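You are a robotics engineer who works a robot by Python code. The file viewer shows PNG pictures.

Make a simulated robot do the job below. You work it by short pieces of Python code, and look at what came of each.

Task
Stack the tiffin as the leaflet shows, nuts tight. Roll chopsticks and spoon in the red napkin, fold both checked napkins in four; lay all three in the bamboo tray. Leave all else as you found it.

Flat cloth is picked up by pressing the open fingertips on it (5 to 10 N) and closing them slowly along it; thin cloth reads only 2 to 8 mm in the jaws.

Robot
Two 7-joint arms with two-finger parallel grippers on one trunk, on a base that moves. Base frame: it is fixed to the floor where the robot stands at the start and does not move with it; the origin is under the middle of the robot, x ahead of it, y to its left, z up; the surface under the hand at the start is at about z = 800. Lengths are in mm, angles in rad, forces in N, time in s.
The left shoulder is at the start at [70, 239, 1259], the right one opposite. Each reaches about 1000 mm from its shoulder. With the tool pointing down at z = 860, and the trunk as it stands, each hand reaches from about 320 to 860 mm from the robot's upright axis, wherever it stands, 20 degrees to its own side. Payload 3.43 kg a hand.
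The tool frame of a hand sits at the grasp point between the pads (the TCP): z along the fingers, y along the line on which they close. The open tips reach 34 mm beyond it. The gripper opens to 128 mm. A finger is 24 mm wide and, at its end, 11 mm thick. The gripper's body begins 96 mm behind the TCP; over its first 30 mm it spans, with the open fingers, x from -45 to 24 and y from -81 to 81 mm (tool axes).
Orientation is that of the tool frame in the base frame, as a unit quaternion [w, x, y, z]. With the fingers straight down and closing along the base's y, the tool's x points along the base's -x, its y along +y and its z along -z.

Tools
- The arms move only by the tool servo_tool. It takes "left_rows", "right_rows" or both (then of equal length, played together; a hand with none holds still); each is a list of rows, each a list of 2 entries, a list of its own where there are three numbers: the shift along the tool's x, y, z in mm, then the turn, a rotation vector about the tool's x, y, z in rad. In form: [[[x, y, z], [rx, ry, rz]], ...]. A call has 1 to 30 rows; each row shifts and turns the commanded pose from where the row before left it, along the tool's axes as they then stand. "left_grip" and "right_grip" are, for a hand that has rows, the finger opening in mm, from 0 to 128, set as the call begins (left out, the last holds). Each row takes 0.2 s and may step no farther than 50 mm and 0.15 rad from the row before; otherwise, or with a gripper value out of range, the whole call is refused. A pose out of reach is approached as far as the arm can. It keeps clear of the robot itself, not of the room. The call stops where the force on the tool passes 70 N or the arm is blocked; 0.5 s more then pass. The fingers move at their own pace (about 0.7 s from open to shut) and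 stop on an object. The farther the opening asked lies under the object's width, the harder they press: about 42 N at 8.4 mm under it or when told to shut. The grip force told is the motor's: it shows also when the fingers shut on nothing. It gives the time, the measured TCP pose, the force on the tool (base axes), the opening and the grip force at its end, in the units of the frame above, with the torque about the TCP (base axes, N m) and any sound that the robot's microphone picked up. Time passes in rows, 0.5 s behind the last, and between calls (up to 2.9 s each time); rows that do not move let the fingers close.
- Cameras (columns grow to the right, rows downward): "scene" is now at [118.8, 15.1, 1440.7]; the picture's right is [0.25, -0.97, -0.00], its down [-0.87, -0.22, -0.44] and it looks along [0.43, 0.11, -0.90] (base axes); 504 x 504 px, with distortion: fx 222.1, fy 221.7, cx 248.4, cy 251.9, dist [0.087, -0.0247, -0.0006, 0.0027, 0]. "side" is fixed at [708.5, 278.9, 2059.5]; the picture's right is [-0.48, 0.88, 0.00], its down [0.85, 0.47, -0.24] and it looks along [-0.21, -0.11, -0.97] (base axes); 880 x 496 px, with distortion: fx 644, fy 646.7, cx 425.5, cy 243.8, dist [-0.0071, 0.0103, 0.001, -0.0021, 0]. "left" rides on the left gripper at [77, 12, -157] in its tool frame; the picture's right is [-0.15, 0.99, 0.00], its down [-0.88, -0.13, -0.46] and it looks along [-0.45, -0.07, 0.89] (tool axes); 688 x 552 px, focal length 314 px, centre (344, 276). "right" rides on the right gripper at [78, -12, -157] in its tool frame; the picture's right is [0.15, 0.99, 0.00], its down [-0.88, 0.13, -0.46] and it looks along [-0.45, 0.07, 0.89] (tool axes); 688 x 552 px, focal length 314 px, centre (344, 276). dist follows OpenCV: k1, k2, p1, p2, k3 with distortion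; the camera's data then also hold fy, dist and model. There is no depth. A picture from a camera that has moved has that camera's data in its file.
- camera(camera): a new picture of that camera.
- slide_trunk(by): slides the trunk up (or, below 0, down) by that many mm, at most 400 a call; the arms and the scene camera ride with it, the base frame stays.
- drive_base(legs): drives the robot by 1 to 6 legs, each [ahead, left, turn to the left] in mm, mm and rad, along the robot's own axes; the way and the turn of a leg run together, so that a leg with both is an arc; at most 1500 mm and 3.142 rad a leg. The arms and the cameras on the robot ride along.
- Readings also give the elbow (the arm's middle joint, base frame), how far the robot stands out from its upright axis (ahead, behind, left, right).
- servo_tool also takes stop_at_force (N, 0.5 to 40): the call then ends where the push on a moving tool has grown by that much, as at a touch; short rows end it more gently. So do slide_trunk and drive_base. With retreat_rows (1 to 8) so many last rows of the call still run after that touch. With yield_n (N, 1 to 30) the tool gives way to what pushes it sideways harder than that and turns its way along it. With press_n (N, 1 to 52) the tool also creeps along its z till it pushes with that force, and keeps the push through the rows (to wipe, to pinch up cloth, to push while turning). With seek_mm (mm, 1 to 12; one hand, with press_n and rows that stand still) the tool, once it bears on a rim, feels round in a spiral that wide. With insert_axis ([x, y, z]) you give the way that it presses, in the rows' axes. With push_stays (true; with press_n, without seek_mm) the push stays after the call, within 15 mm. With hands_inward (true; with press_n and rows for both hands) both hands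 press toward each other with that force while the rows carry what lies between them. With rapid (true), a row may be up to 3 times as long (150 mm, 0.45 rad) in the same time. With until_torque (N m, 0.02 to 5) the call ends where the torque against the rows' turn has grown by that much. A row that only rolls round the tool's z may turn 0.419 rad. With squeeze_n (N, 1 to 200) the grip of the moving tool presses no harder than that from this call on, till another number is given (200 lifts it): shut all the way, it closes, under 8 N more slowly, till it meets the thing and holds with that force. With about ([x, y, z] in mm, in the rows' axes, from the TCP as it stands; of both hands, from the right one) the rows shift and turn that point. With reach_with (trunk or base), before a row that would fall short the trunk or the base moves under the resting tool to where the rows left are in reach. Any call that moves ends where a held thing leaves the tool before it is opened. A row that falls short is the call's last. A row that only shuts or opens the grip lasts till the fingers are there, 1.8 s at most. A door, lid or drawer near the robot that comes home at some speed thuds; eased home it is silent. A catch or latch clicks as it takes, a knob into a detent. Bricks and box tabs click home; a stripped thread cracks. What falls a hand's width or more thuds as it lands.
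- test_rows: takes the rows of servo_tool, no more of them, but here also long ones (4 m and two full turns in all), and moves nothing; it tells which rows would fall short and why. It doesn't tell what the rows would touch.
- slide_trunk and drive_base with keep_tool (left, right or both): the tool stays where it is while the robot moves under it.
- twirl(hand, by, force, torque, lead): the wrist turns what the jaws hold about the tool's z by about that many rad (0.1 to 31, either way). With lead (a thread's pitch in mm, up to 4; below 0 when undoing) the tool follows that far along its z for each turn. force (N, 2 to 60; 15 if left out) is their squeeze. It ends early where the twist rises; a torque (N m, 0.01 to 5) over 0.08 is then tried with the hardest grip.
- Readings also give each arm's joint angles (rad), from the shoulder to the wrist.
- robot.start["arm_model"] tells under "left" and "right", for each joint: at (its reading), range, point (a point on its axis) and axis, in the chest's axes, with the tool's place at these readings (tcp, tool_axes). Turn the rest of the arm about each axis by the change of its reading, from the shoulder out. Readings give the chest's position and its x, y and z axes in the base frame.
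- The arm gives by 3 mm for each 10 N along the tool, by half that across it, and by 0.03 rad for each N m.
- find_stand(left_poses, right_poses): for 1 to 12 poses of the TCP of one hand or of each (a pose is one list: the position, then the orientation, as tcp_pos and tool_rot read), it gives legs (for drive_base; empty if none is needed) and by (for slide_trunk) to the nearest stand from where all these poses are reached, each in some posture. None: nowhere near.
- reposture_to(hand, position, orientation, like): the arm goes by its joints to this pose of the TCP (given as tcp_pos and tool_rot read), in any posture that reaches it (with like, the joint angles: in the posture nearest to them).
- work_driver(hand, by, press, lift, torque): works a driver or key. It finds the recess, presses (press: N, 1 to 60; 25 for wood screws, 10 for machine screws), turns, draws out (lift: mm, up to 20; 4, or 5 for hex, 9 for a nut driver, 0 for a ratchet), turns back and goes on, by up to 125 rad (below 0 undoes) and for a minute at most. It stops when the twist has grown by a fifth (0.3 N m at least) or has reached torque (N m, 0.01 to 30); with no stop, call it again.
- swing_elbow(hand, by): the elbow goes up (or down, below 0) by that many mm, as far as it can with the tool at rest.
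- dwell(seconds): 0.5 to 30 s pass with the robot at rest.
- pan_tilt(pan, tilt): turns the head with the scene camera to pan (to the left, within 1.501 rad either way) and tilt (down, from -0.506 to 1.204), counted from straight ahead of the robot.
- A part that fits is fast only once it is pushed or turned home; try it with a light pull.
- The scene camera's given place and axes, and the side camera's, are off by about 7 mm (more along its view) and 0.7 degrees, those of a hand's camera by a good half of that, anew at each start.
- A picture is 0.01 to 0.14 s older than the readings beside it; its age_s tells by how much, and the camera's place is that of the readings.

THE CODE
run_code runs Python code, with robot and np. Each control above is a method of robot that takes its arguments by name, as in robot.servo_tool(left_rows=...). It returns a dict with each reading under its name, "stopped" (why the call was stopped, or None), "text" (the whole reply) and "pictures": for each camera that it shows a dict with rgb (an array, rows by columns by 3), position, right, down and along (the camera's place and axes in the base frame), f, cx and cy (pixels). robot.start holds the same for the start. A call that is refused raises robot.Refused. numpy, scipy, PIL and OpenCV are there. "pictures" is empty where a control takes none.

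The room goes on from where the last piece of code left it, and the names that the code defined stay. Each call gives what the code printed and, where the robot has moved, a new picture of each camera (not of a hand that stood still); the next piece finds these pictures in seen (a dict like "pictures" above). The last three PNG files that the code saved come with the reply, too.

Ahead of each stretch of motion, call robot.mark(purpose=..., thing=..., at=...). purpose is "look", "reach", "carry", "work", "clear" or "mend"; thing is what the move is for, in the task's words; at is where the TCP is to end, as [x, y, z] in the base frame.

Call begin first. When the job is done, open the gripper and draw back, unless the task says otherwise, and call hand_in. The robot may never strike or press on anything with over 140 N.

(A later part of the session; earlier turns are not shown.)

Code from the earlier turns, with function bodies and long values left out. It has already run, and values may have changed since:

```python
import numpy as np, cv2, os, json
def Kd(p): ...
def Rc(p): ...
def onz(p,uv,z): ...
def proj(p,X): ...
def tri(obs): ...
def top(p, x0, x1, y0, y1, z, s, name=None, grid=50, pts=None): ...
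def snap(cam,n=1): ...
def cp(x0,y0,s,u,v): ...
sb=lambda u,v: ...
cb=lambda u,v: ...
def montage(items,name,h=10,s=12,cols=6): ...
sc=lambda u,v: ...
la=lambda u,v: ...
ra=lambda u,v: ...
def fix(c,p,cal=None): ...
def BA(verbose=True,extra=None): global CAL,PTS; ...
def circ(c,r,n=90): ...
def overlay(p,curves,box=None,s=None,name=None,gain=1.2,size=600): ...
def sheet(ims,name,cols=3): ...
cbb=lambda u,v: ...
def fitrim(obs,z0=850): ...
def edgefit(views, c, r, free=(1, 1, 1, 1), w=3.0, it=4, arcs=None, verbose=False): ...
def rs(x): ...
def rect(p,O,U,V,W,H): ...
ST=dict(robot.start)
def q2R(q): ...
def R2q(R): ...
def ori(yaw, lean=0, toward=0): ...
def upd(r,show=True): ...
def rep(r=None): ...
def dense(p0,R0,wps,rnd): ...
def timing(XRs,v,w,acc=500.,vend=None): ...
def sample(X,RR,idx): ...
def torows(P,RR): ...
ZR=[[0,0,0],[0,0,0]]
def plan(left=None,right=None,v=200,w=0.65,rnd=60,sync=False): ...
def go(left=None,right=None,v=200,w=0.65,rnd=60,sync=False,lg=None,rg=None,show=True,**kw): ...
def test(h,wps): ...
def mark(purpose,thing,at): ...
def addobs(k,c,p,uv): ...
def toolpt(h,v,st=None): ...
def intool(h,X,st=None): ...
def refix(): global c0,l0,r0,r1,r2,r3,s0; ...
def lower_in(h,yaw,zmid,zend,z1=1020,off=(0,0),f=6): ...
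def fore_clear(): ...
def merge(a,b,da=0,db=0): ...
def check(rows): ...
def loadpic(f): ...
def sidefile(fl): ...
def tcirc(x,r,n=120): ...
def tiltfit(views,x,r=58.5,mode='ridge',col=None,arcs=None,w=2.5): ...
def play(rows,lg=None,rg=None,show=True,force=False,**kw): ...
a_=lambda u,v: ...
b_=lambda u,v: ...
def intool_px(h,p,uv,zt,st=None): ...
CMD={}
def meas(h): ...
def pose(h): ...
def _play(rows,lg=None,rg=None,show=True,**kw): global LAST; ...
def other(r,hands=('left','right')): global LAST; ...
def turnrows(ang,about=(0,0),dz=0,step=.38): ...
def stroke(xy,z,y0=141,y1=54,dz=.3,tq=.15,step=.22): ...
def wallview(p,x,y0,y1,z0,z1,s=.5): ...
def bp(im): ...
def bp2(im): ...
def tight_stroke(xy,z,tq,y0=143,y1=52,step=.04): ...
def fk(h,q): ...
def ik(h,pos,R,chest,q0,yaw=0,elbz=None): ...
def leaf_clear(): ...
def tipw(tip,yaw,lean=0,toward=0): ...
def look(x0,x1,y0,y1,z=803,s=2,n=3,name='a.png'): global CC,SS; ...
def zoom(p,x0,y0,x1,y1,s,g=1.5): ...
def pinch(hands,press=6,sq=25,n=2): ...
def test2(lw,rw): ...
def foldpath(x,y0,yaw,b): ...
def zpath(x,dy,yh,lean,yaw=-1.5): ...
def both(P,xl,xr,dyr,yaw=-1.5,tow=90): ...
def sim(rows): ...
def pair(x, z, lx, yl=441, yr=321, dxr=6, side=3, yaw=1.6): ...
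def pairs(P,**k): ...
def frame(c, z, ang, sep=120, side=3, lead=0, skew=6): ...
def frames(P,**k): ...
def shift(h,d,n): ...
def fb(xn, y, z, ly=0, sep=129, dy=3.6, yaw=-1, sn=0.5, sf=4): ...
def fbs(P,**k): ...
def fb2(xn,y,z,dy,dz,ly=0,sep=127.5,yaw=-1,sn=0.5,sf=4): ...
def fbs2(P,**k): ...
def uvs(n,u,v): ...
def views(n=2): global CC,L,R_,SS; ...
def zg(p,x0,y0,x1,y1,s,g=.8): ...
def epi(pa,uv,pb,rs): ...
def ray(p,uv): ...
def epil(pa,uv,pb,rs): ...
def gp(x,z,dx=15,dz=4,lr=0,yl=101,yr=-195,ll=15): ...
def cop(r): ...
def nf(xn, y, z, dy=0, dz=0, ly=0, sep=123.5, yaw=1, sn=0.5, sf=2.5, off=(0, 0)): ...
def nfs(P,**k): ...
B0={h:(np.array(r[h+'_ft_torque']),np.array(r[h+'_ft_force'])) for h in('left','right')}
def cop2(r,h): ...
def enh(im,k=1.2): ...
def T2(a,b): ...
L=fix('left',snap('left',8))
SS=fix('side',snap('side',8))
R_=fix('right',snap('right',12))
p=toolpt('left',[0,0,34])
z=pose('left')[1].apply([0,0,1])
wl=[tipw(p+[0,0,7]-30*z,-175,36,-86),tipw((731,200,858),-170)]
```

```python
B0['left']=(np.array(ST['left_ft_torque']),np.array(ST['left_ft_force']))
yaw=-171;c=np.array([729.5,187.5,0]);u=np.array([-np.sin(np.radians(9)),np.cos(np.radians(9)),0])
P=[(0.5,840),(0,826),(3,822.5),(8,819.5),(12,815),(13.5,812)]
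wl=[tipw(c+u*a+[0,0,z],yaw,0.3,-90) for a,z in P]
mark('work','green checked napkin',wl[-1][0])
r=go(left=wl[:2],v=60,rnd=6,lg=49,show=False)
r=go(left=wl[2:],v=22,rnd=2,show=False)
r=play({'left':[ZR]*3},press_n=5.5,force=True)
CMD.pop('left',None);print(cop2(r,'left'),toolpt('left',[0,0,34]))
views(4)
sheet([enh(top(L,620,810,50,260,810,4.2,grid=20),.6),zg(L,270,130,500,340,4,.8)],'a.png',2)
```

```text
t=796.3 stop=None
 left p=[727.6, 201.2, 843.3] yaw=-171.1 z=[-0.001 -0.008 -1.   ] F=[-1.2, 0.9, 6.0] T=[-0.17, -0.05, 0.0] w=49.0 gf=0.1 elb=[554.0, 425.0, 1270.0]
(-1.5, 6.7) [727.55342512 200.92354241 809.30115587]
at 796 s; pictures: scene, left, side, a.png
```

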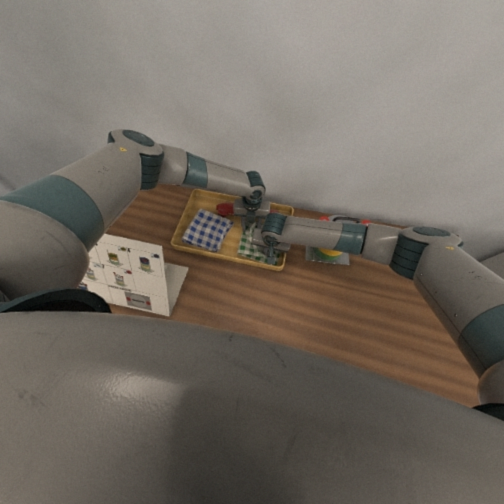

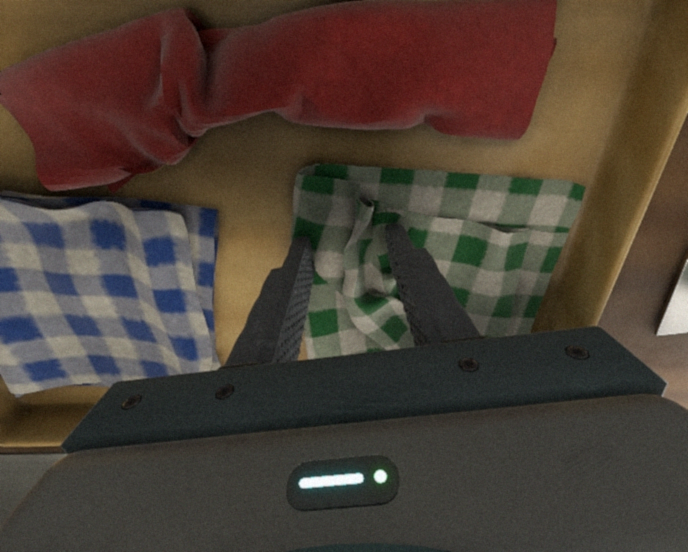

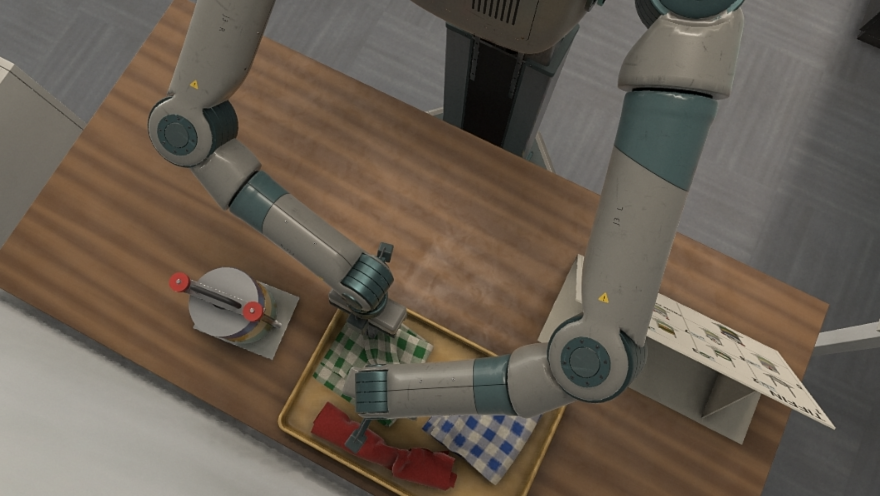

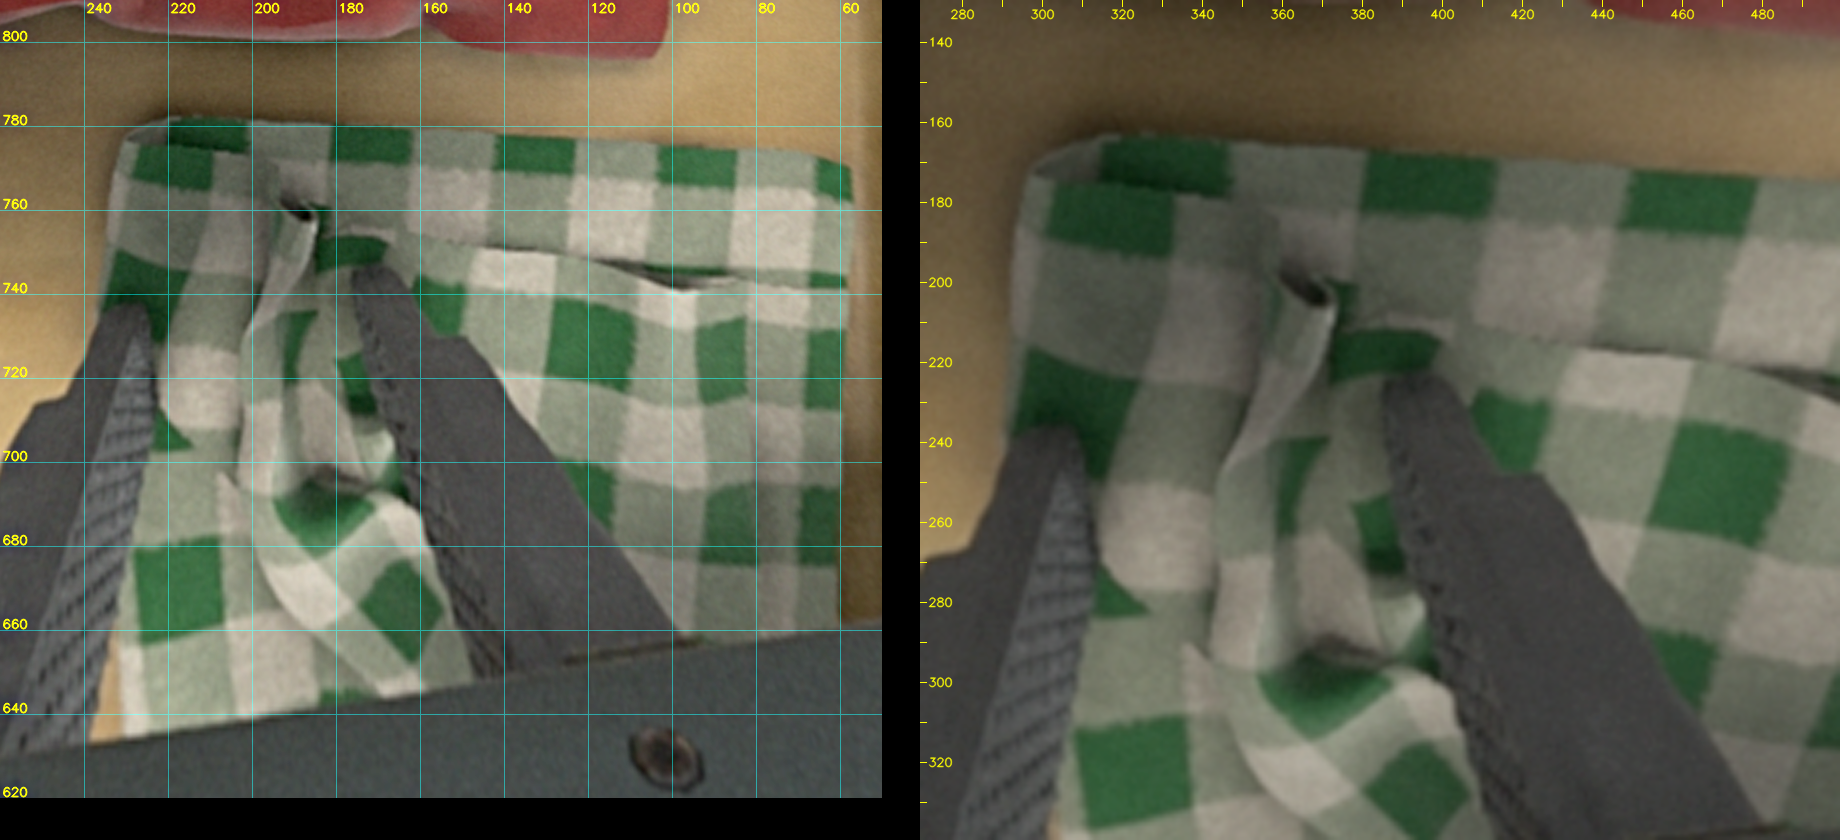

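```python
mark('work','green checked napkin',pose('left')[0]-21*u)
for g in (63,77,91):
    r=play({'left':shift('left',-7.3*u,1)+[ZR]},lg=g,press_n=5.5,force=True,show=False)
    CMD.pop('left',None);print(g,cop2(r,'left'),toolpt('left',[0,0,34]))
views(4)
sheet([enh(top(L,600,810,50,260,810,4.2,grid=20),.6),enh(top(R_,570,790,50,260,812,4.2,grid=20),.6)],'a.png',2)
```

```text
63 (-13.1, 5.9) [729.71591038 194.99663274 809.40061194]
77 (-23.9, 6.6) [730.71591038 186.99663274 809.30061194]
91 (-32.9, 5.7) [731.31611183 180.49666466 809.30061184]
at 799 s; pictures: scene, left, side, a.png
```

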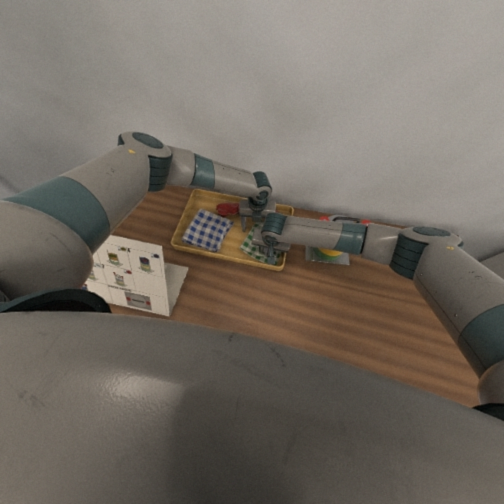

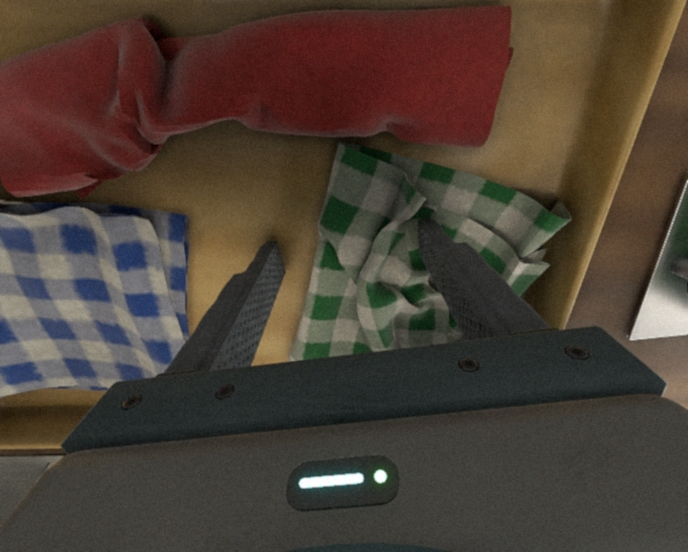

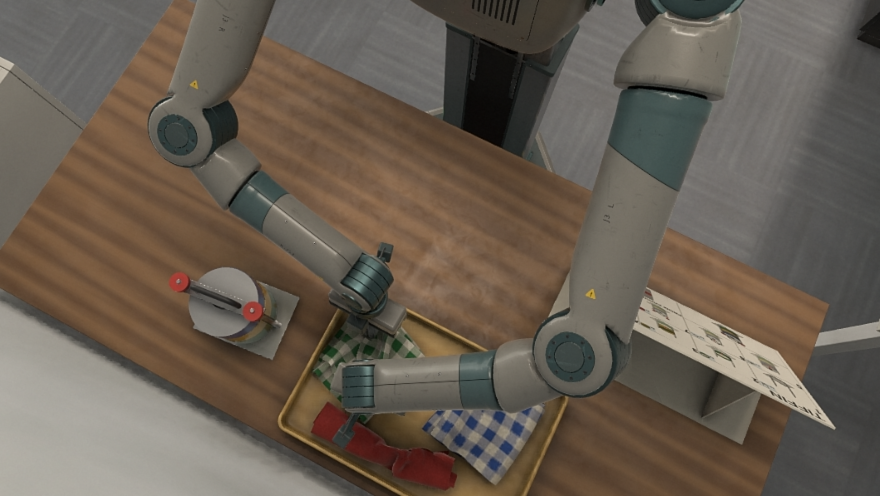

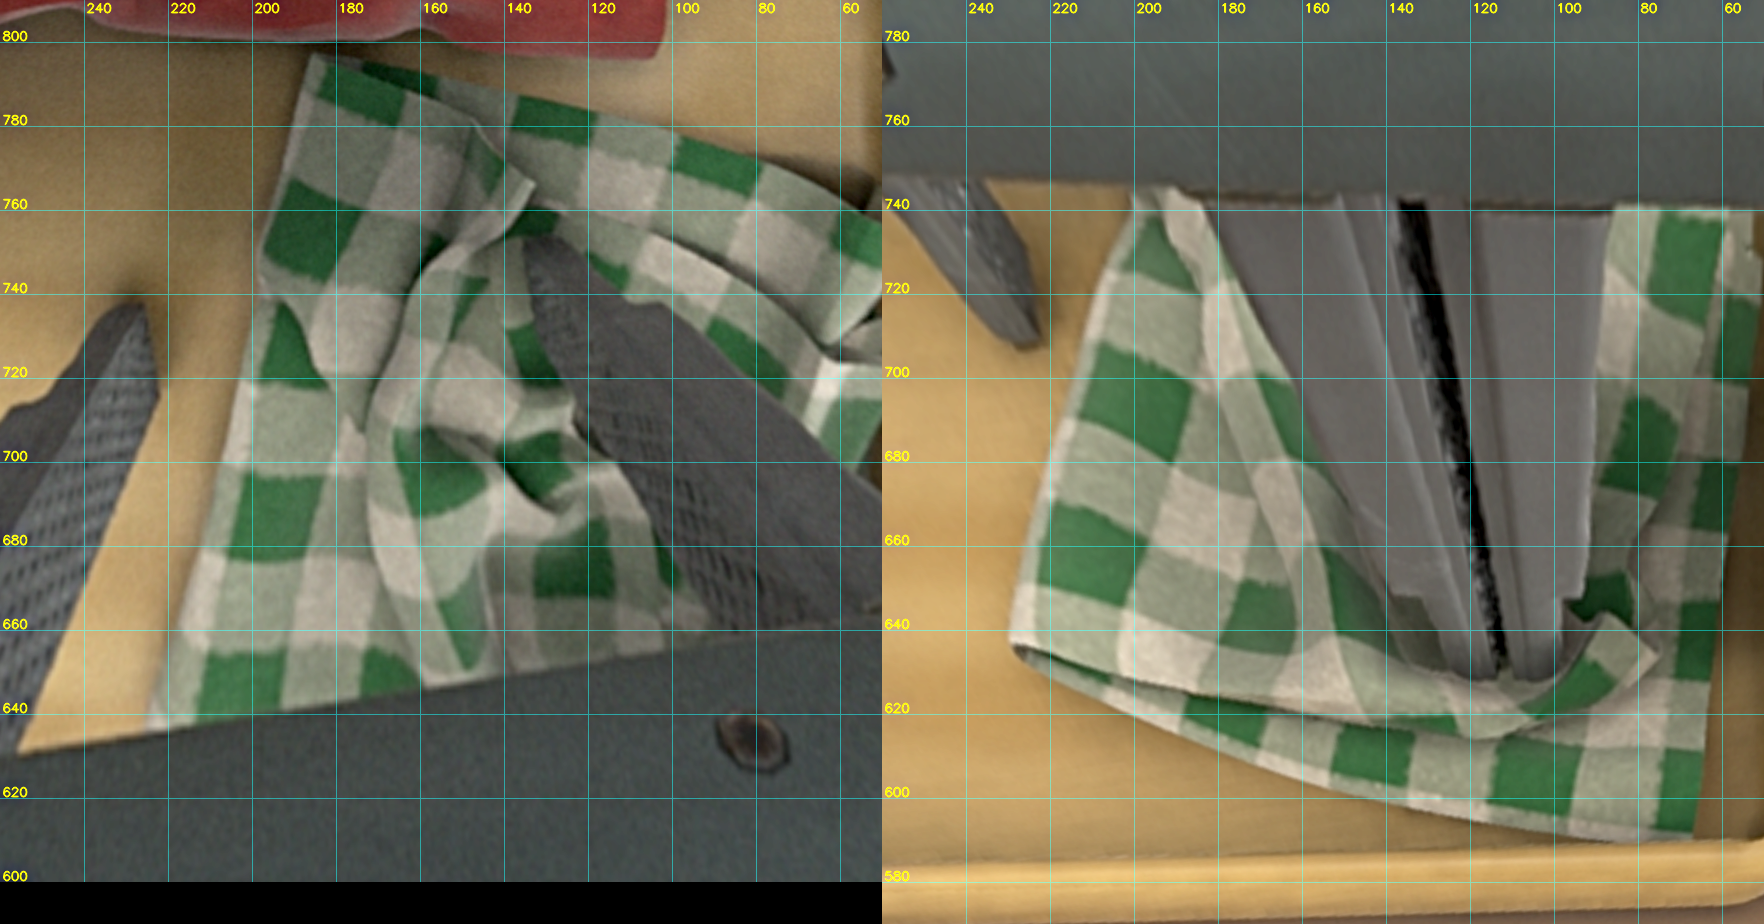

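```python
mark('mend','green checked napkin',pose('left')[0]+36*u)
R=pose('left')[1];yv=R.apply([0,1,0]);yv=yv*np.sign(yv[1]);yv[2]=0
ax=R.inv().apply(-np.cross(yv,[0,0,1]))*np.radians(1.0)
rows=shift('left',36*u,6);rows[0]=[rows[0][0],list(map(float,-ax*0.6))]
r=play({'left':rows+[ZR]},lg=72,press_n=4.5,force=True)
CMD.pop('left',None);print(cop2(r,'left'),toolpt('left',[0,0,34]))
views(4)
sheet([enh(top(L,600,810,50,260,810,4.2,grid=20),.6),enh(top(R_,570,790,50,260,812,4.2,grid=20),.6)],'a.png',2)
```

```text
t=800.6 stop=None
 left p=[726.3, 214.1, 843.4] yaw=-170.9 z=[ 0.    -0.006 -1.   ] F=[-0.6, -1.9, 3.8] T=[-0.17, -0.13, 0.0] w=72.5 gf=1.3 elb=[550.0, 437.0, 1270.0]
(18.9, 4.5) [726.31611183 213.89666466 809.40061184]
at 801 s; pictures: scene, left, side, a.png
```

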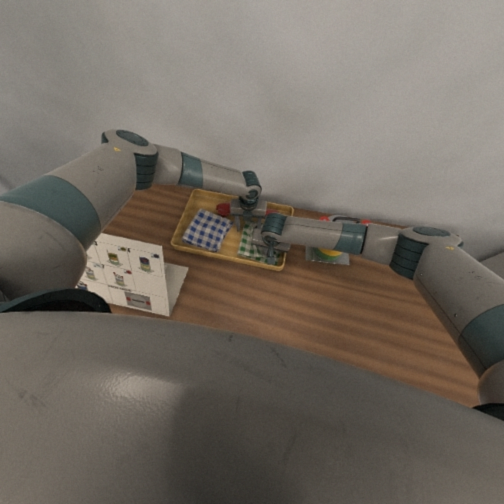

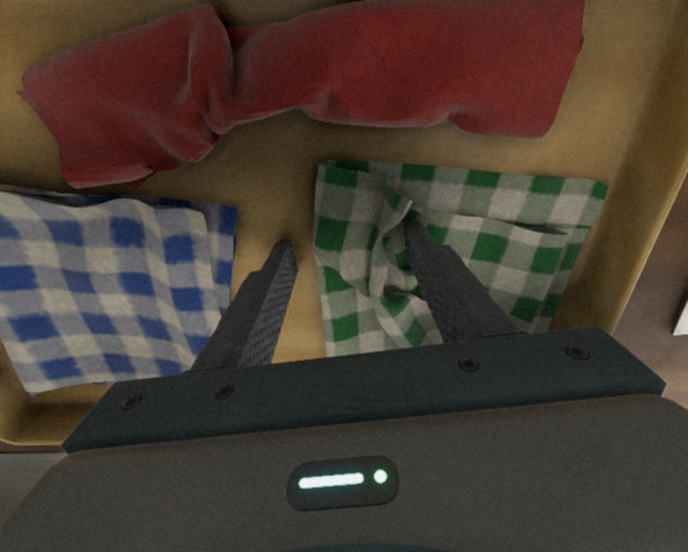

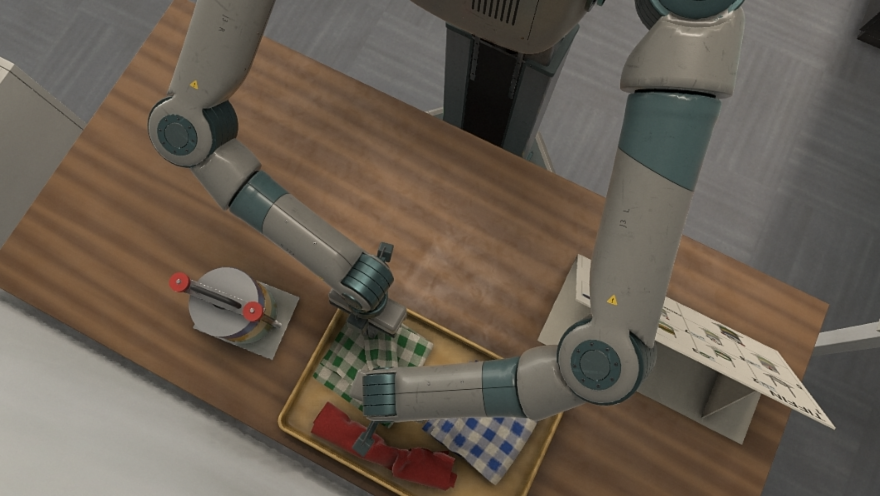

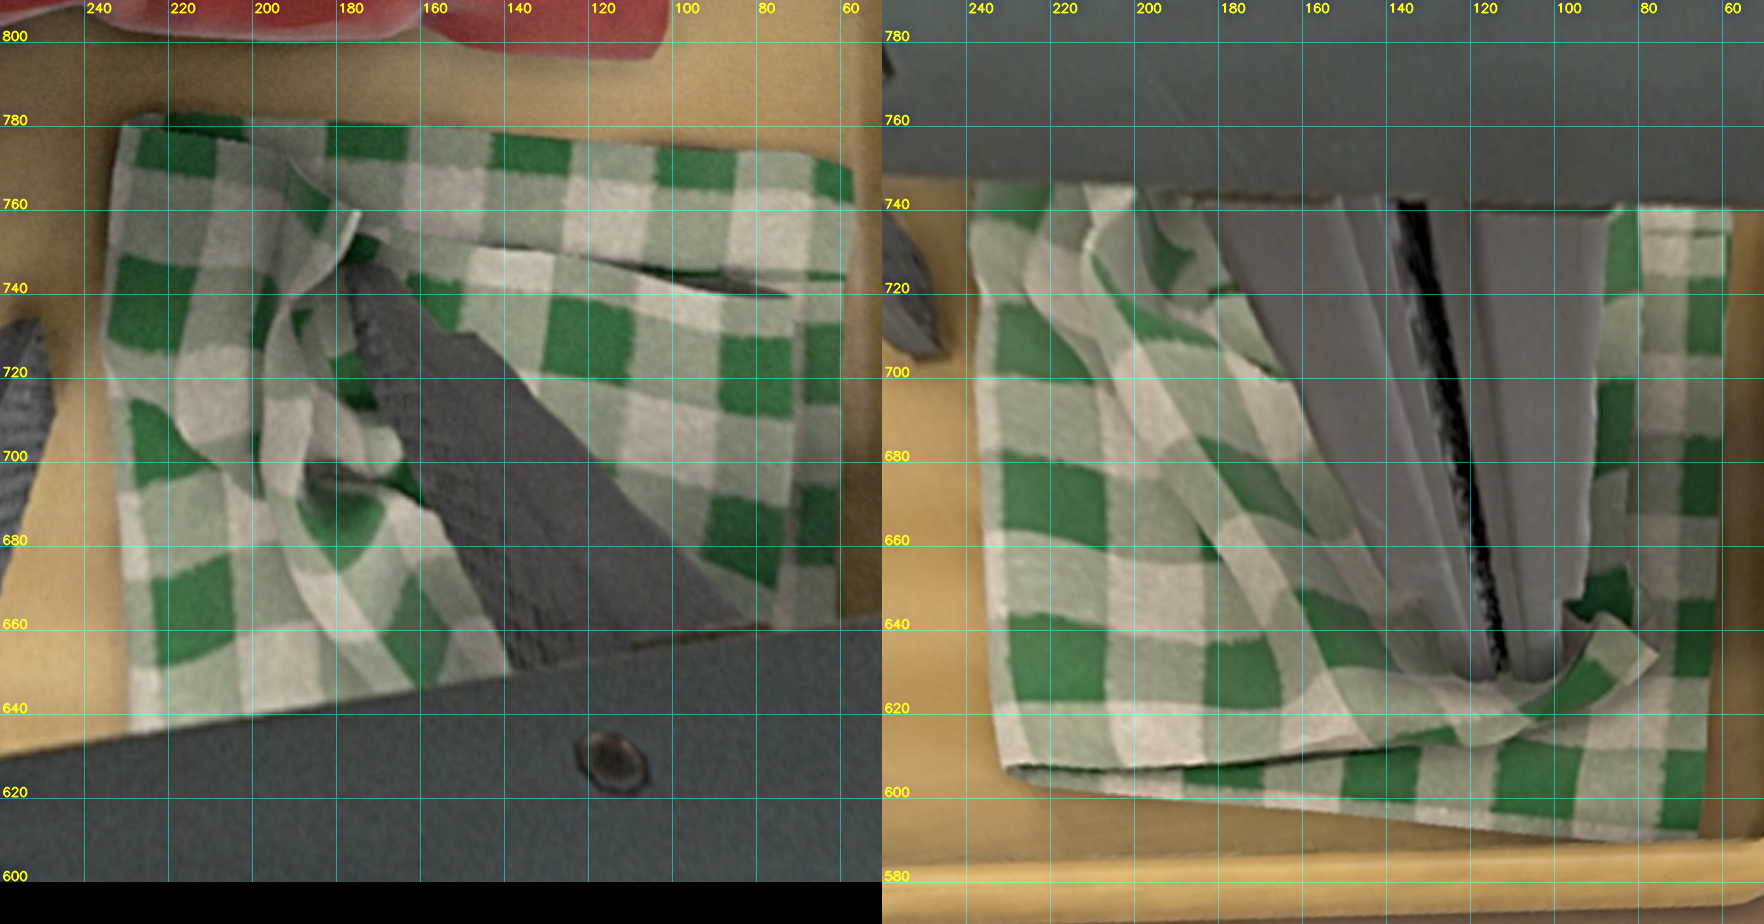

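```python
p=toolpt('left',[0,0,34]);oc=p-36.2*u
c=oc+14.5*u
mark('mend','green checked napkin',tipw((c[0],c[1],810),-171)[0])
r=go(left=[tipw((p[0],p[1],833),-171,0.8,-90)],v=70,show=False)
r=go(left=[tipw((c[0]+1,c[1],834),-171,0.8,-90)],v=90,lg=30,show=False)
B0['left']=(np.array(ST['left_ft_torque']),np.array(ST['left_ft_force']))
r=go(left=[tipw((c[0]+1,c[1],813),-171,0.8,-90)],v=50,show=False)
r=play({'left':[ZR]*4},press_n=8,force=True)
CMD.pop('left',None);print(cop2(r,'left'),toolpt('left',[0,0,34]))
views(4)
sheet([enh(top(L,620,810,50,260,810,4.2,grid=20),.6),zg(L,270,130,500,340,4,.8)],'a.png',2)
```

```text
t=805.0 stop=None
 left p=[730.7, 193.1, 843.8] yaw=-170.8 z=[-0.001 -0.008 -1.   ] F=[-2.7, 1.3, 10.2] T=[-0.13, -0.1, -0.01] w=30.0 gf=0.1 elb=[552.0, 419.0, 1264.0]
(-5.7, 10.6) [730.6539836  192.82349379 809.80115551]
at 805 s; pictures: scene, left, side, a.png
```

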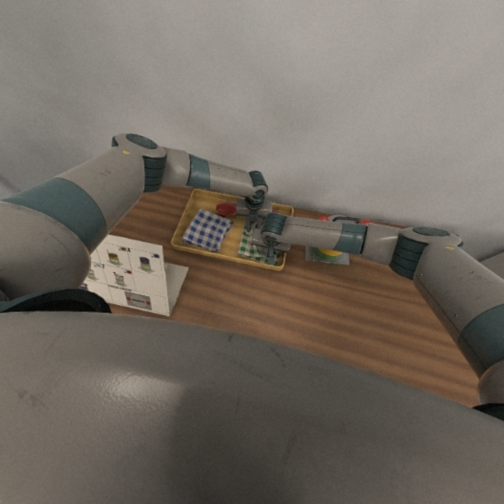

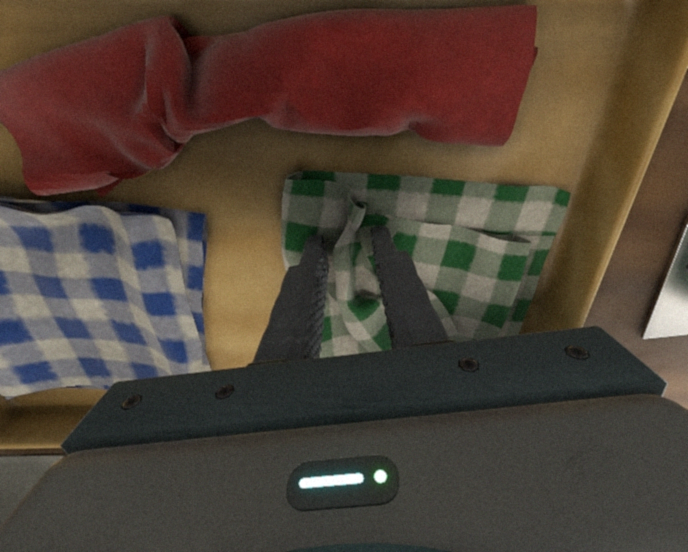

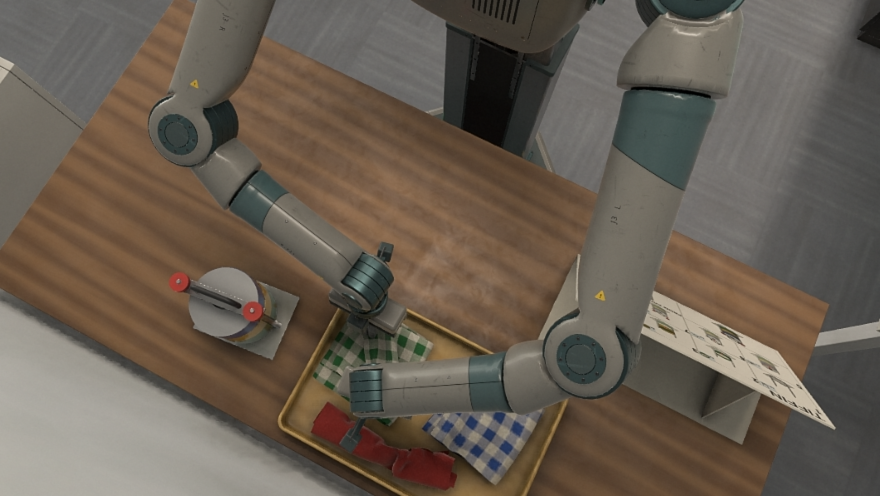

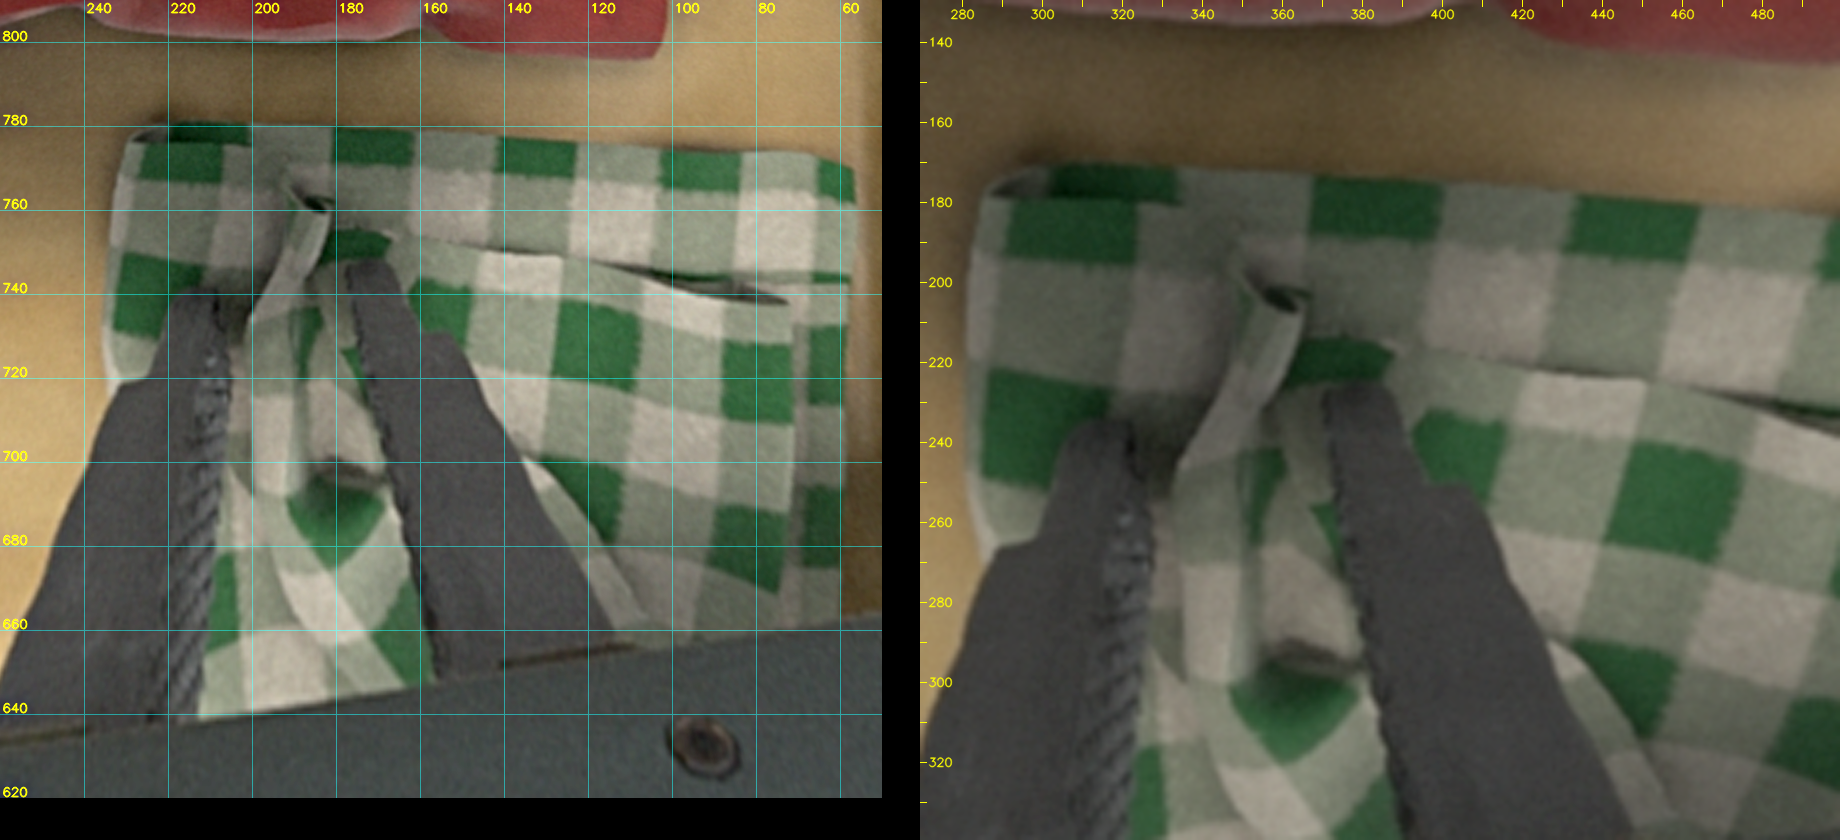

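```python
def balance(h,lo,hi,press,gain=1.0,n=3):
    for i in range(n):
        half=ST[h+'_grip_width']/2+5.5;c,F=cop2(ST,h);f=c/half
        if lo<=f<=hi: break
        R=pose(h)[1];yv=R.apply([0,1,0]);yv=yv*np.sign(yv[1]);yv[2]=0
        d=np.clip(((lo+hi)/2-f)*gain*(0.45+18/half),-1.6,1.6)
        ax=R.inv().apply(-np.cross(yv,[0,0,1]))*np.radians(d)
        play({h:[[[0,0,0],list(map(float,ax))],ZR,ZR]},press_n=press,force=True,about=[0,0,34],show=False);CMD.pop(h,None)
    c,F=cop2(ST,h);print(' bal',i,round(c/(ST[h+'_grip_width']/2+5.5),2),F,np.round(pose(h)[1].apply([0,0,1]),3),np.round(toolpt(h,[0,0,34]),1))
mark('work','green checked napkin',pose('left')[0]-6*u)
balance('left',0.6,0.95,8)
r=play({'left':shift('left',-6*u,1)+[ZR]},lg=42,press_n=8,force=True)
CMD.pop('left',None);print(cop2(r,'left'),toolpt('left',[0,0,34]))
views(4)
sheet([enh(top(L,620,810,50,260,810,4.2,grid=20),.6),zg(L,270,130,500,340,4,.8)],'a.png',2)
```

```text
bal 2 1.83 9.5 [ 0.009 -0.061 -0.998] [730.6 192.5 809.8]
t=808.5 stop=None
 left p=[730.8, 190.4, 843.8] yaw=-171.1 z=[ 0.008 -0.053 -0.999] F=[-1.0, 2.6, 7.8] T=[0.21, -0.12, 0.01] w=42.0 gf=0.4 elb=[549.0, 428.0, 1262.0]
(28.7, 8.2) [731.0785699  188.58161798 809.84980286]
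at 809 s; pictures: scene, left, side, a.png
```

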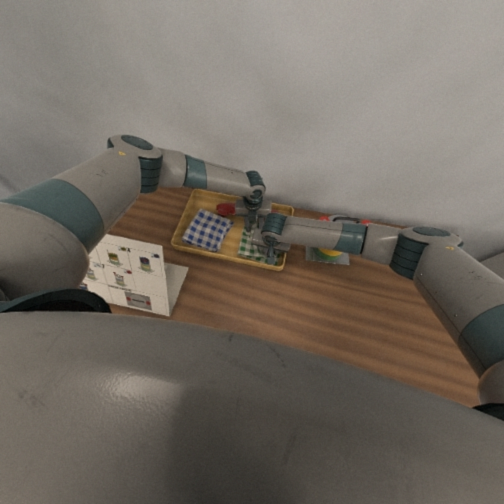

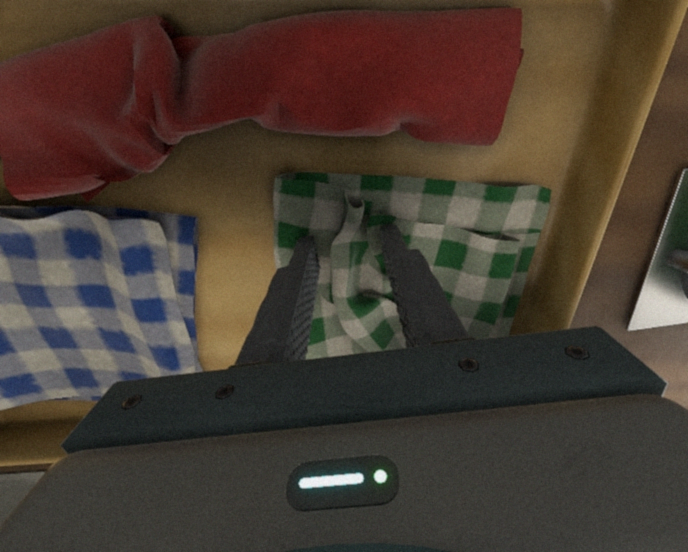

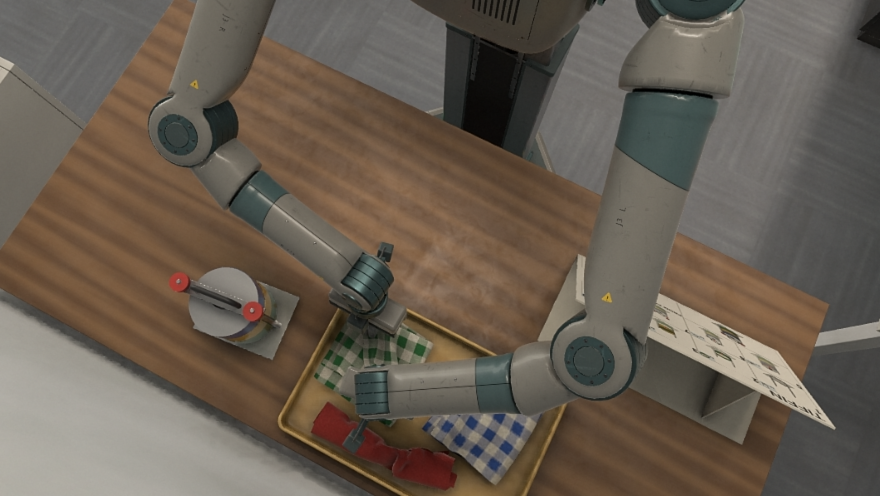

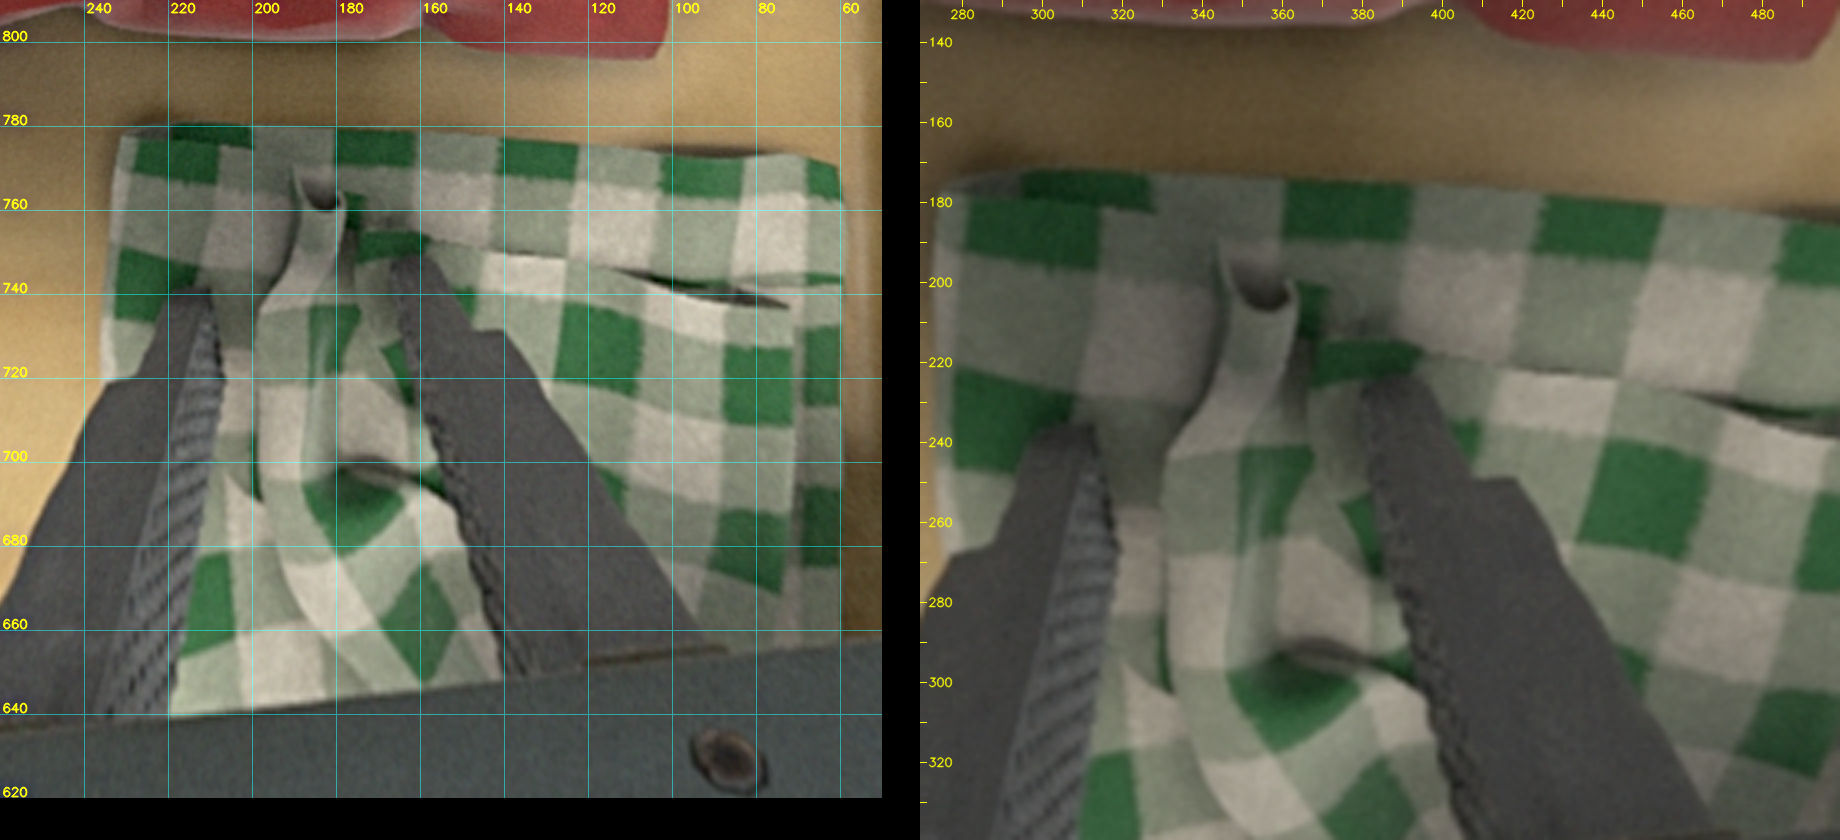

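```python
def stroke(h,g,dh,press,k=0.58):
    g0=ST[h+'_grip_width'];R=pose(h)[1];yv=R.apply([0,1,0]);yv=yv*np.sign(yv[1])
    cur=np.degrees(np.arcsin(-yv[2]));yv[2]=0;yv/=np.linalg.norm(yv)
    d=np.degrees(np.arctan(dh/(g+11)))-cur
    ax=R.inv().apply(-np.cross(yv,[0,0,1]))*np.radians(d)
    row=shift(h,-k*(g-g0)*yv,1)[0]
    r=play({h:[[row[0],list(map(float,ax))],ZR]},press_n=press,force=True,about=[0,0,34],show=False,**{('lg' if h=='left' else 'rg'):g});CMD.pop(h,None)
    R=pose(h)[1];sg=np.sign(R.apply([0,1,0])[1]);hw=ST[h+'_grip_width']/2+5.5
    print(g,'F',ST[h+'_ft_force'],'inner',np.round(toolpt(h,[0,sg*hw,34]),1),'outer',np.round(toolpt(h,[0,-sg*hw,34]),1),r['stopped'])
mark('work','green checked napkin',pose('left')[0]-12*u)
for g in (54,66): stroke('left',g,2.6,8)
views(4)
sheet([enh(top(L,620,810,50,260,810,4.2,grid=20),.6),zg(L,270,130,560,340,3.4,.8)],'a.png',2)
```

```text
54 F [-0.5, 2.2, 7.3] inner [727.2 213.9 808.4] outer [737.3 149.5 811.1] None
66 F [-0.8, 2.3, 6.0] inner [726.9 212.8 808.5] outer [739.1 136.3 810.8] None
at 810 s; pictures: scene, left, side, a.png
```

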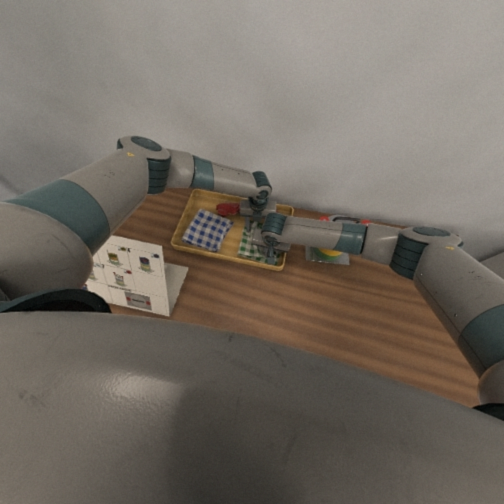

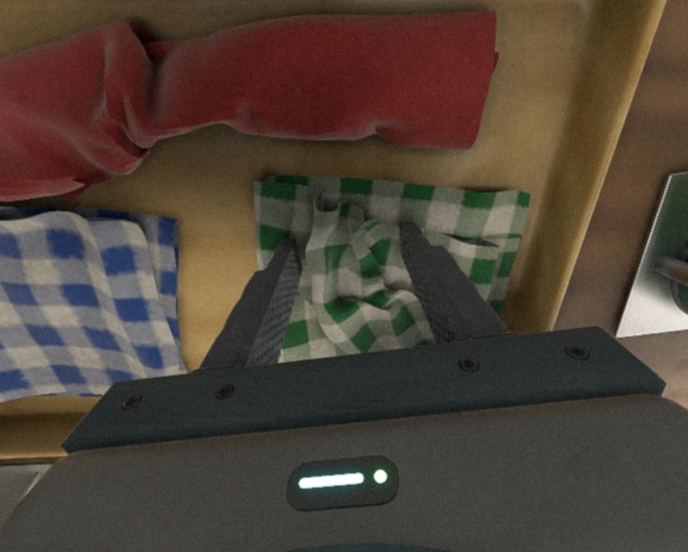

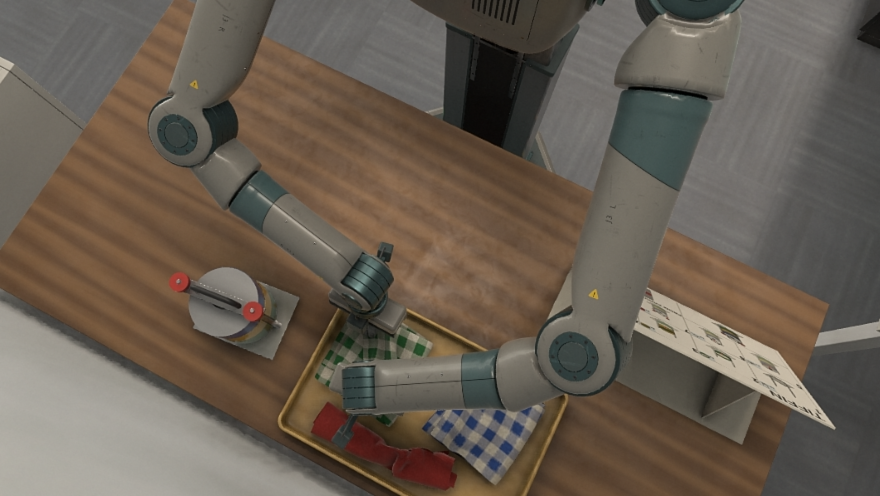

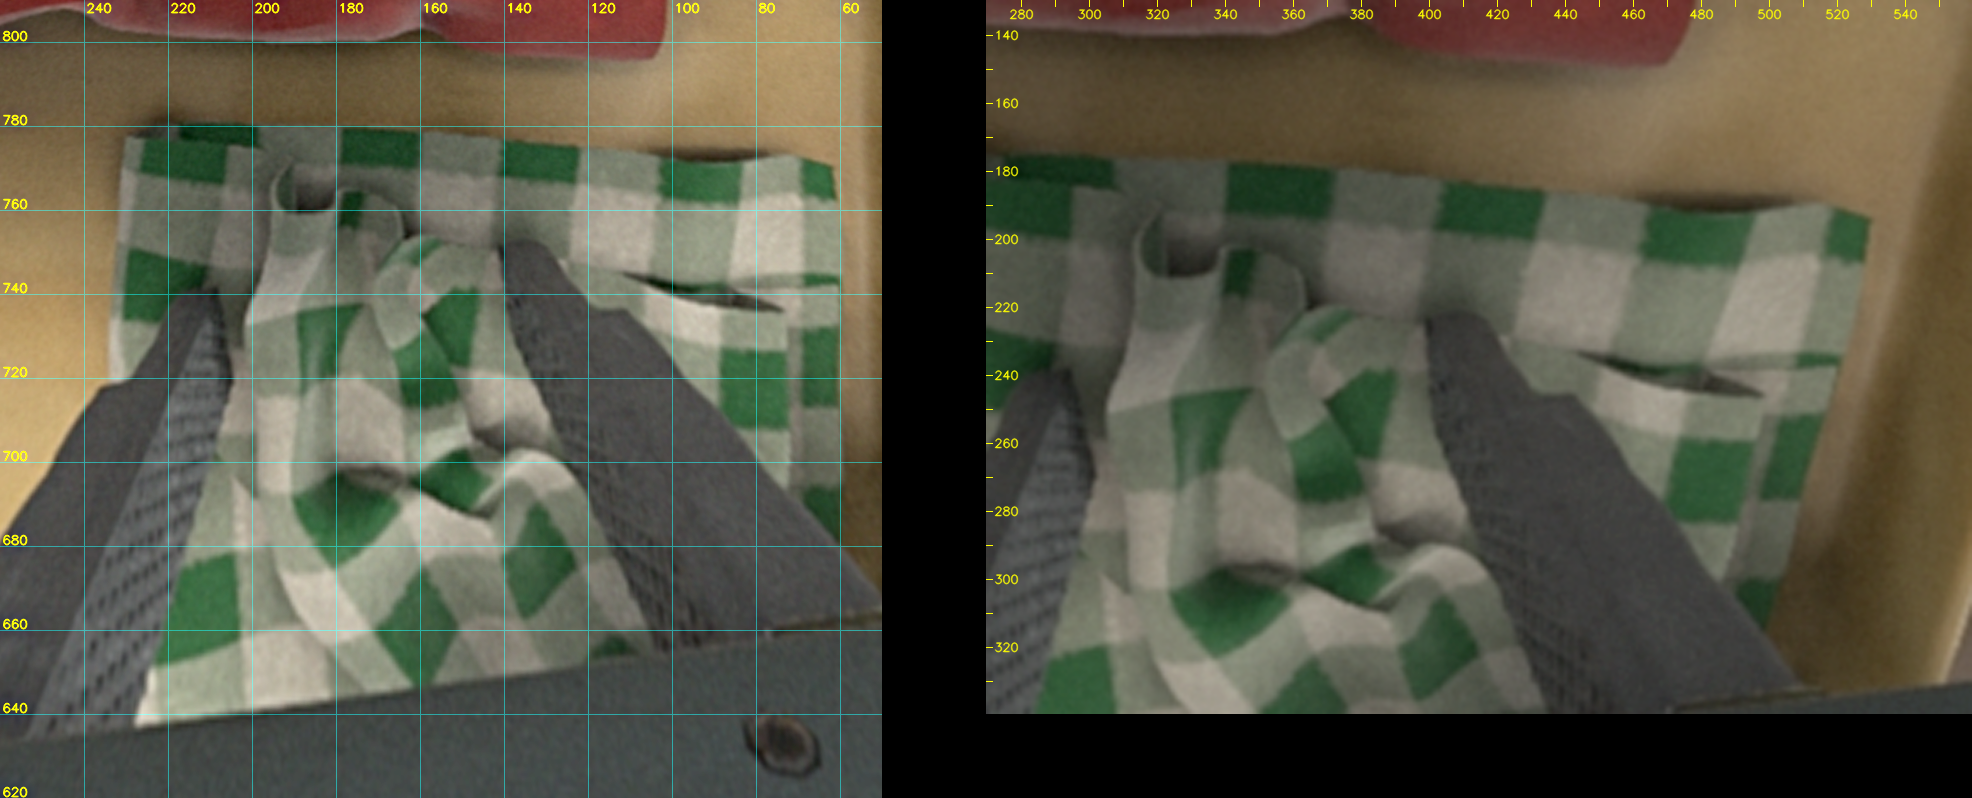

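```python
L=fix('left',snap('left',10));CC=fix('scene',snap('scene',8))
sheet([zg(L,295,180,425,330,6.5,.7),zg(CC,228,205,290,268,14,.8)],'a.png',2)
```

```text
at 810 s; pictures: a.png
```

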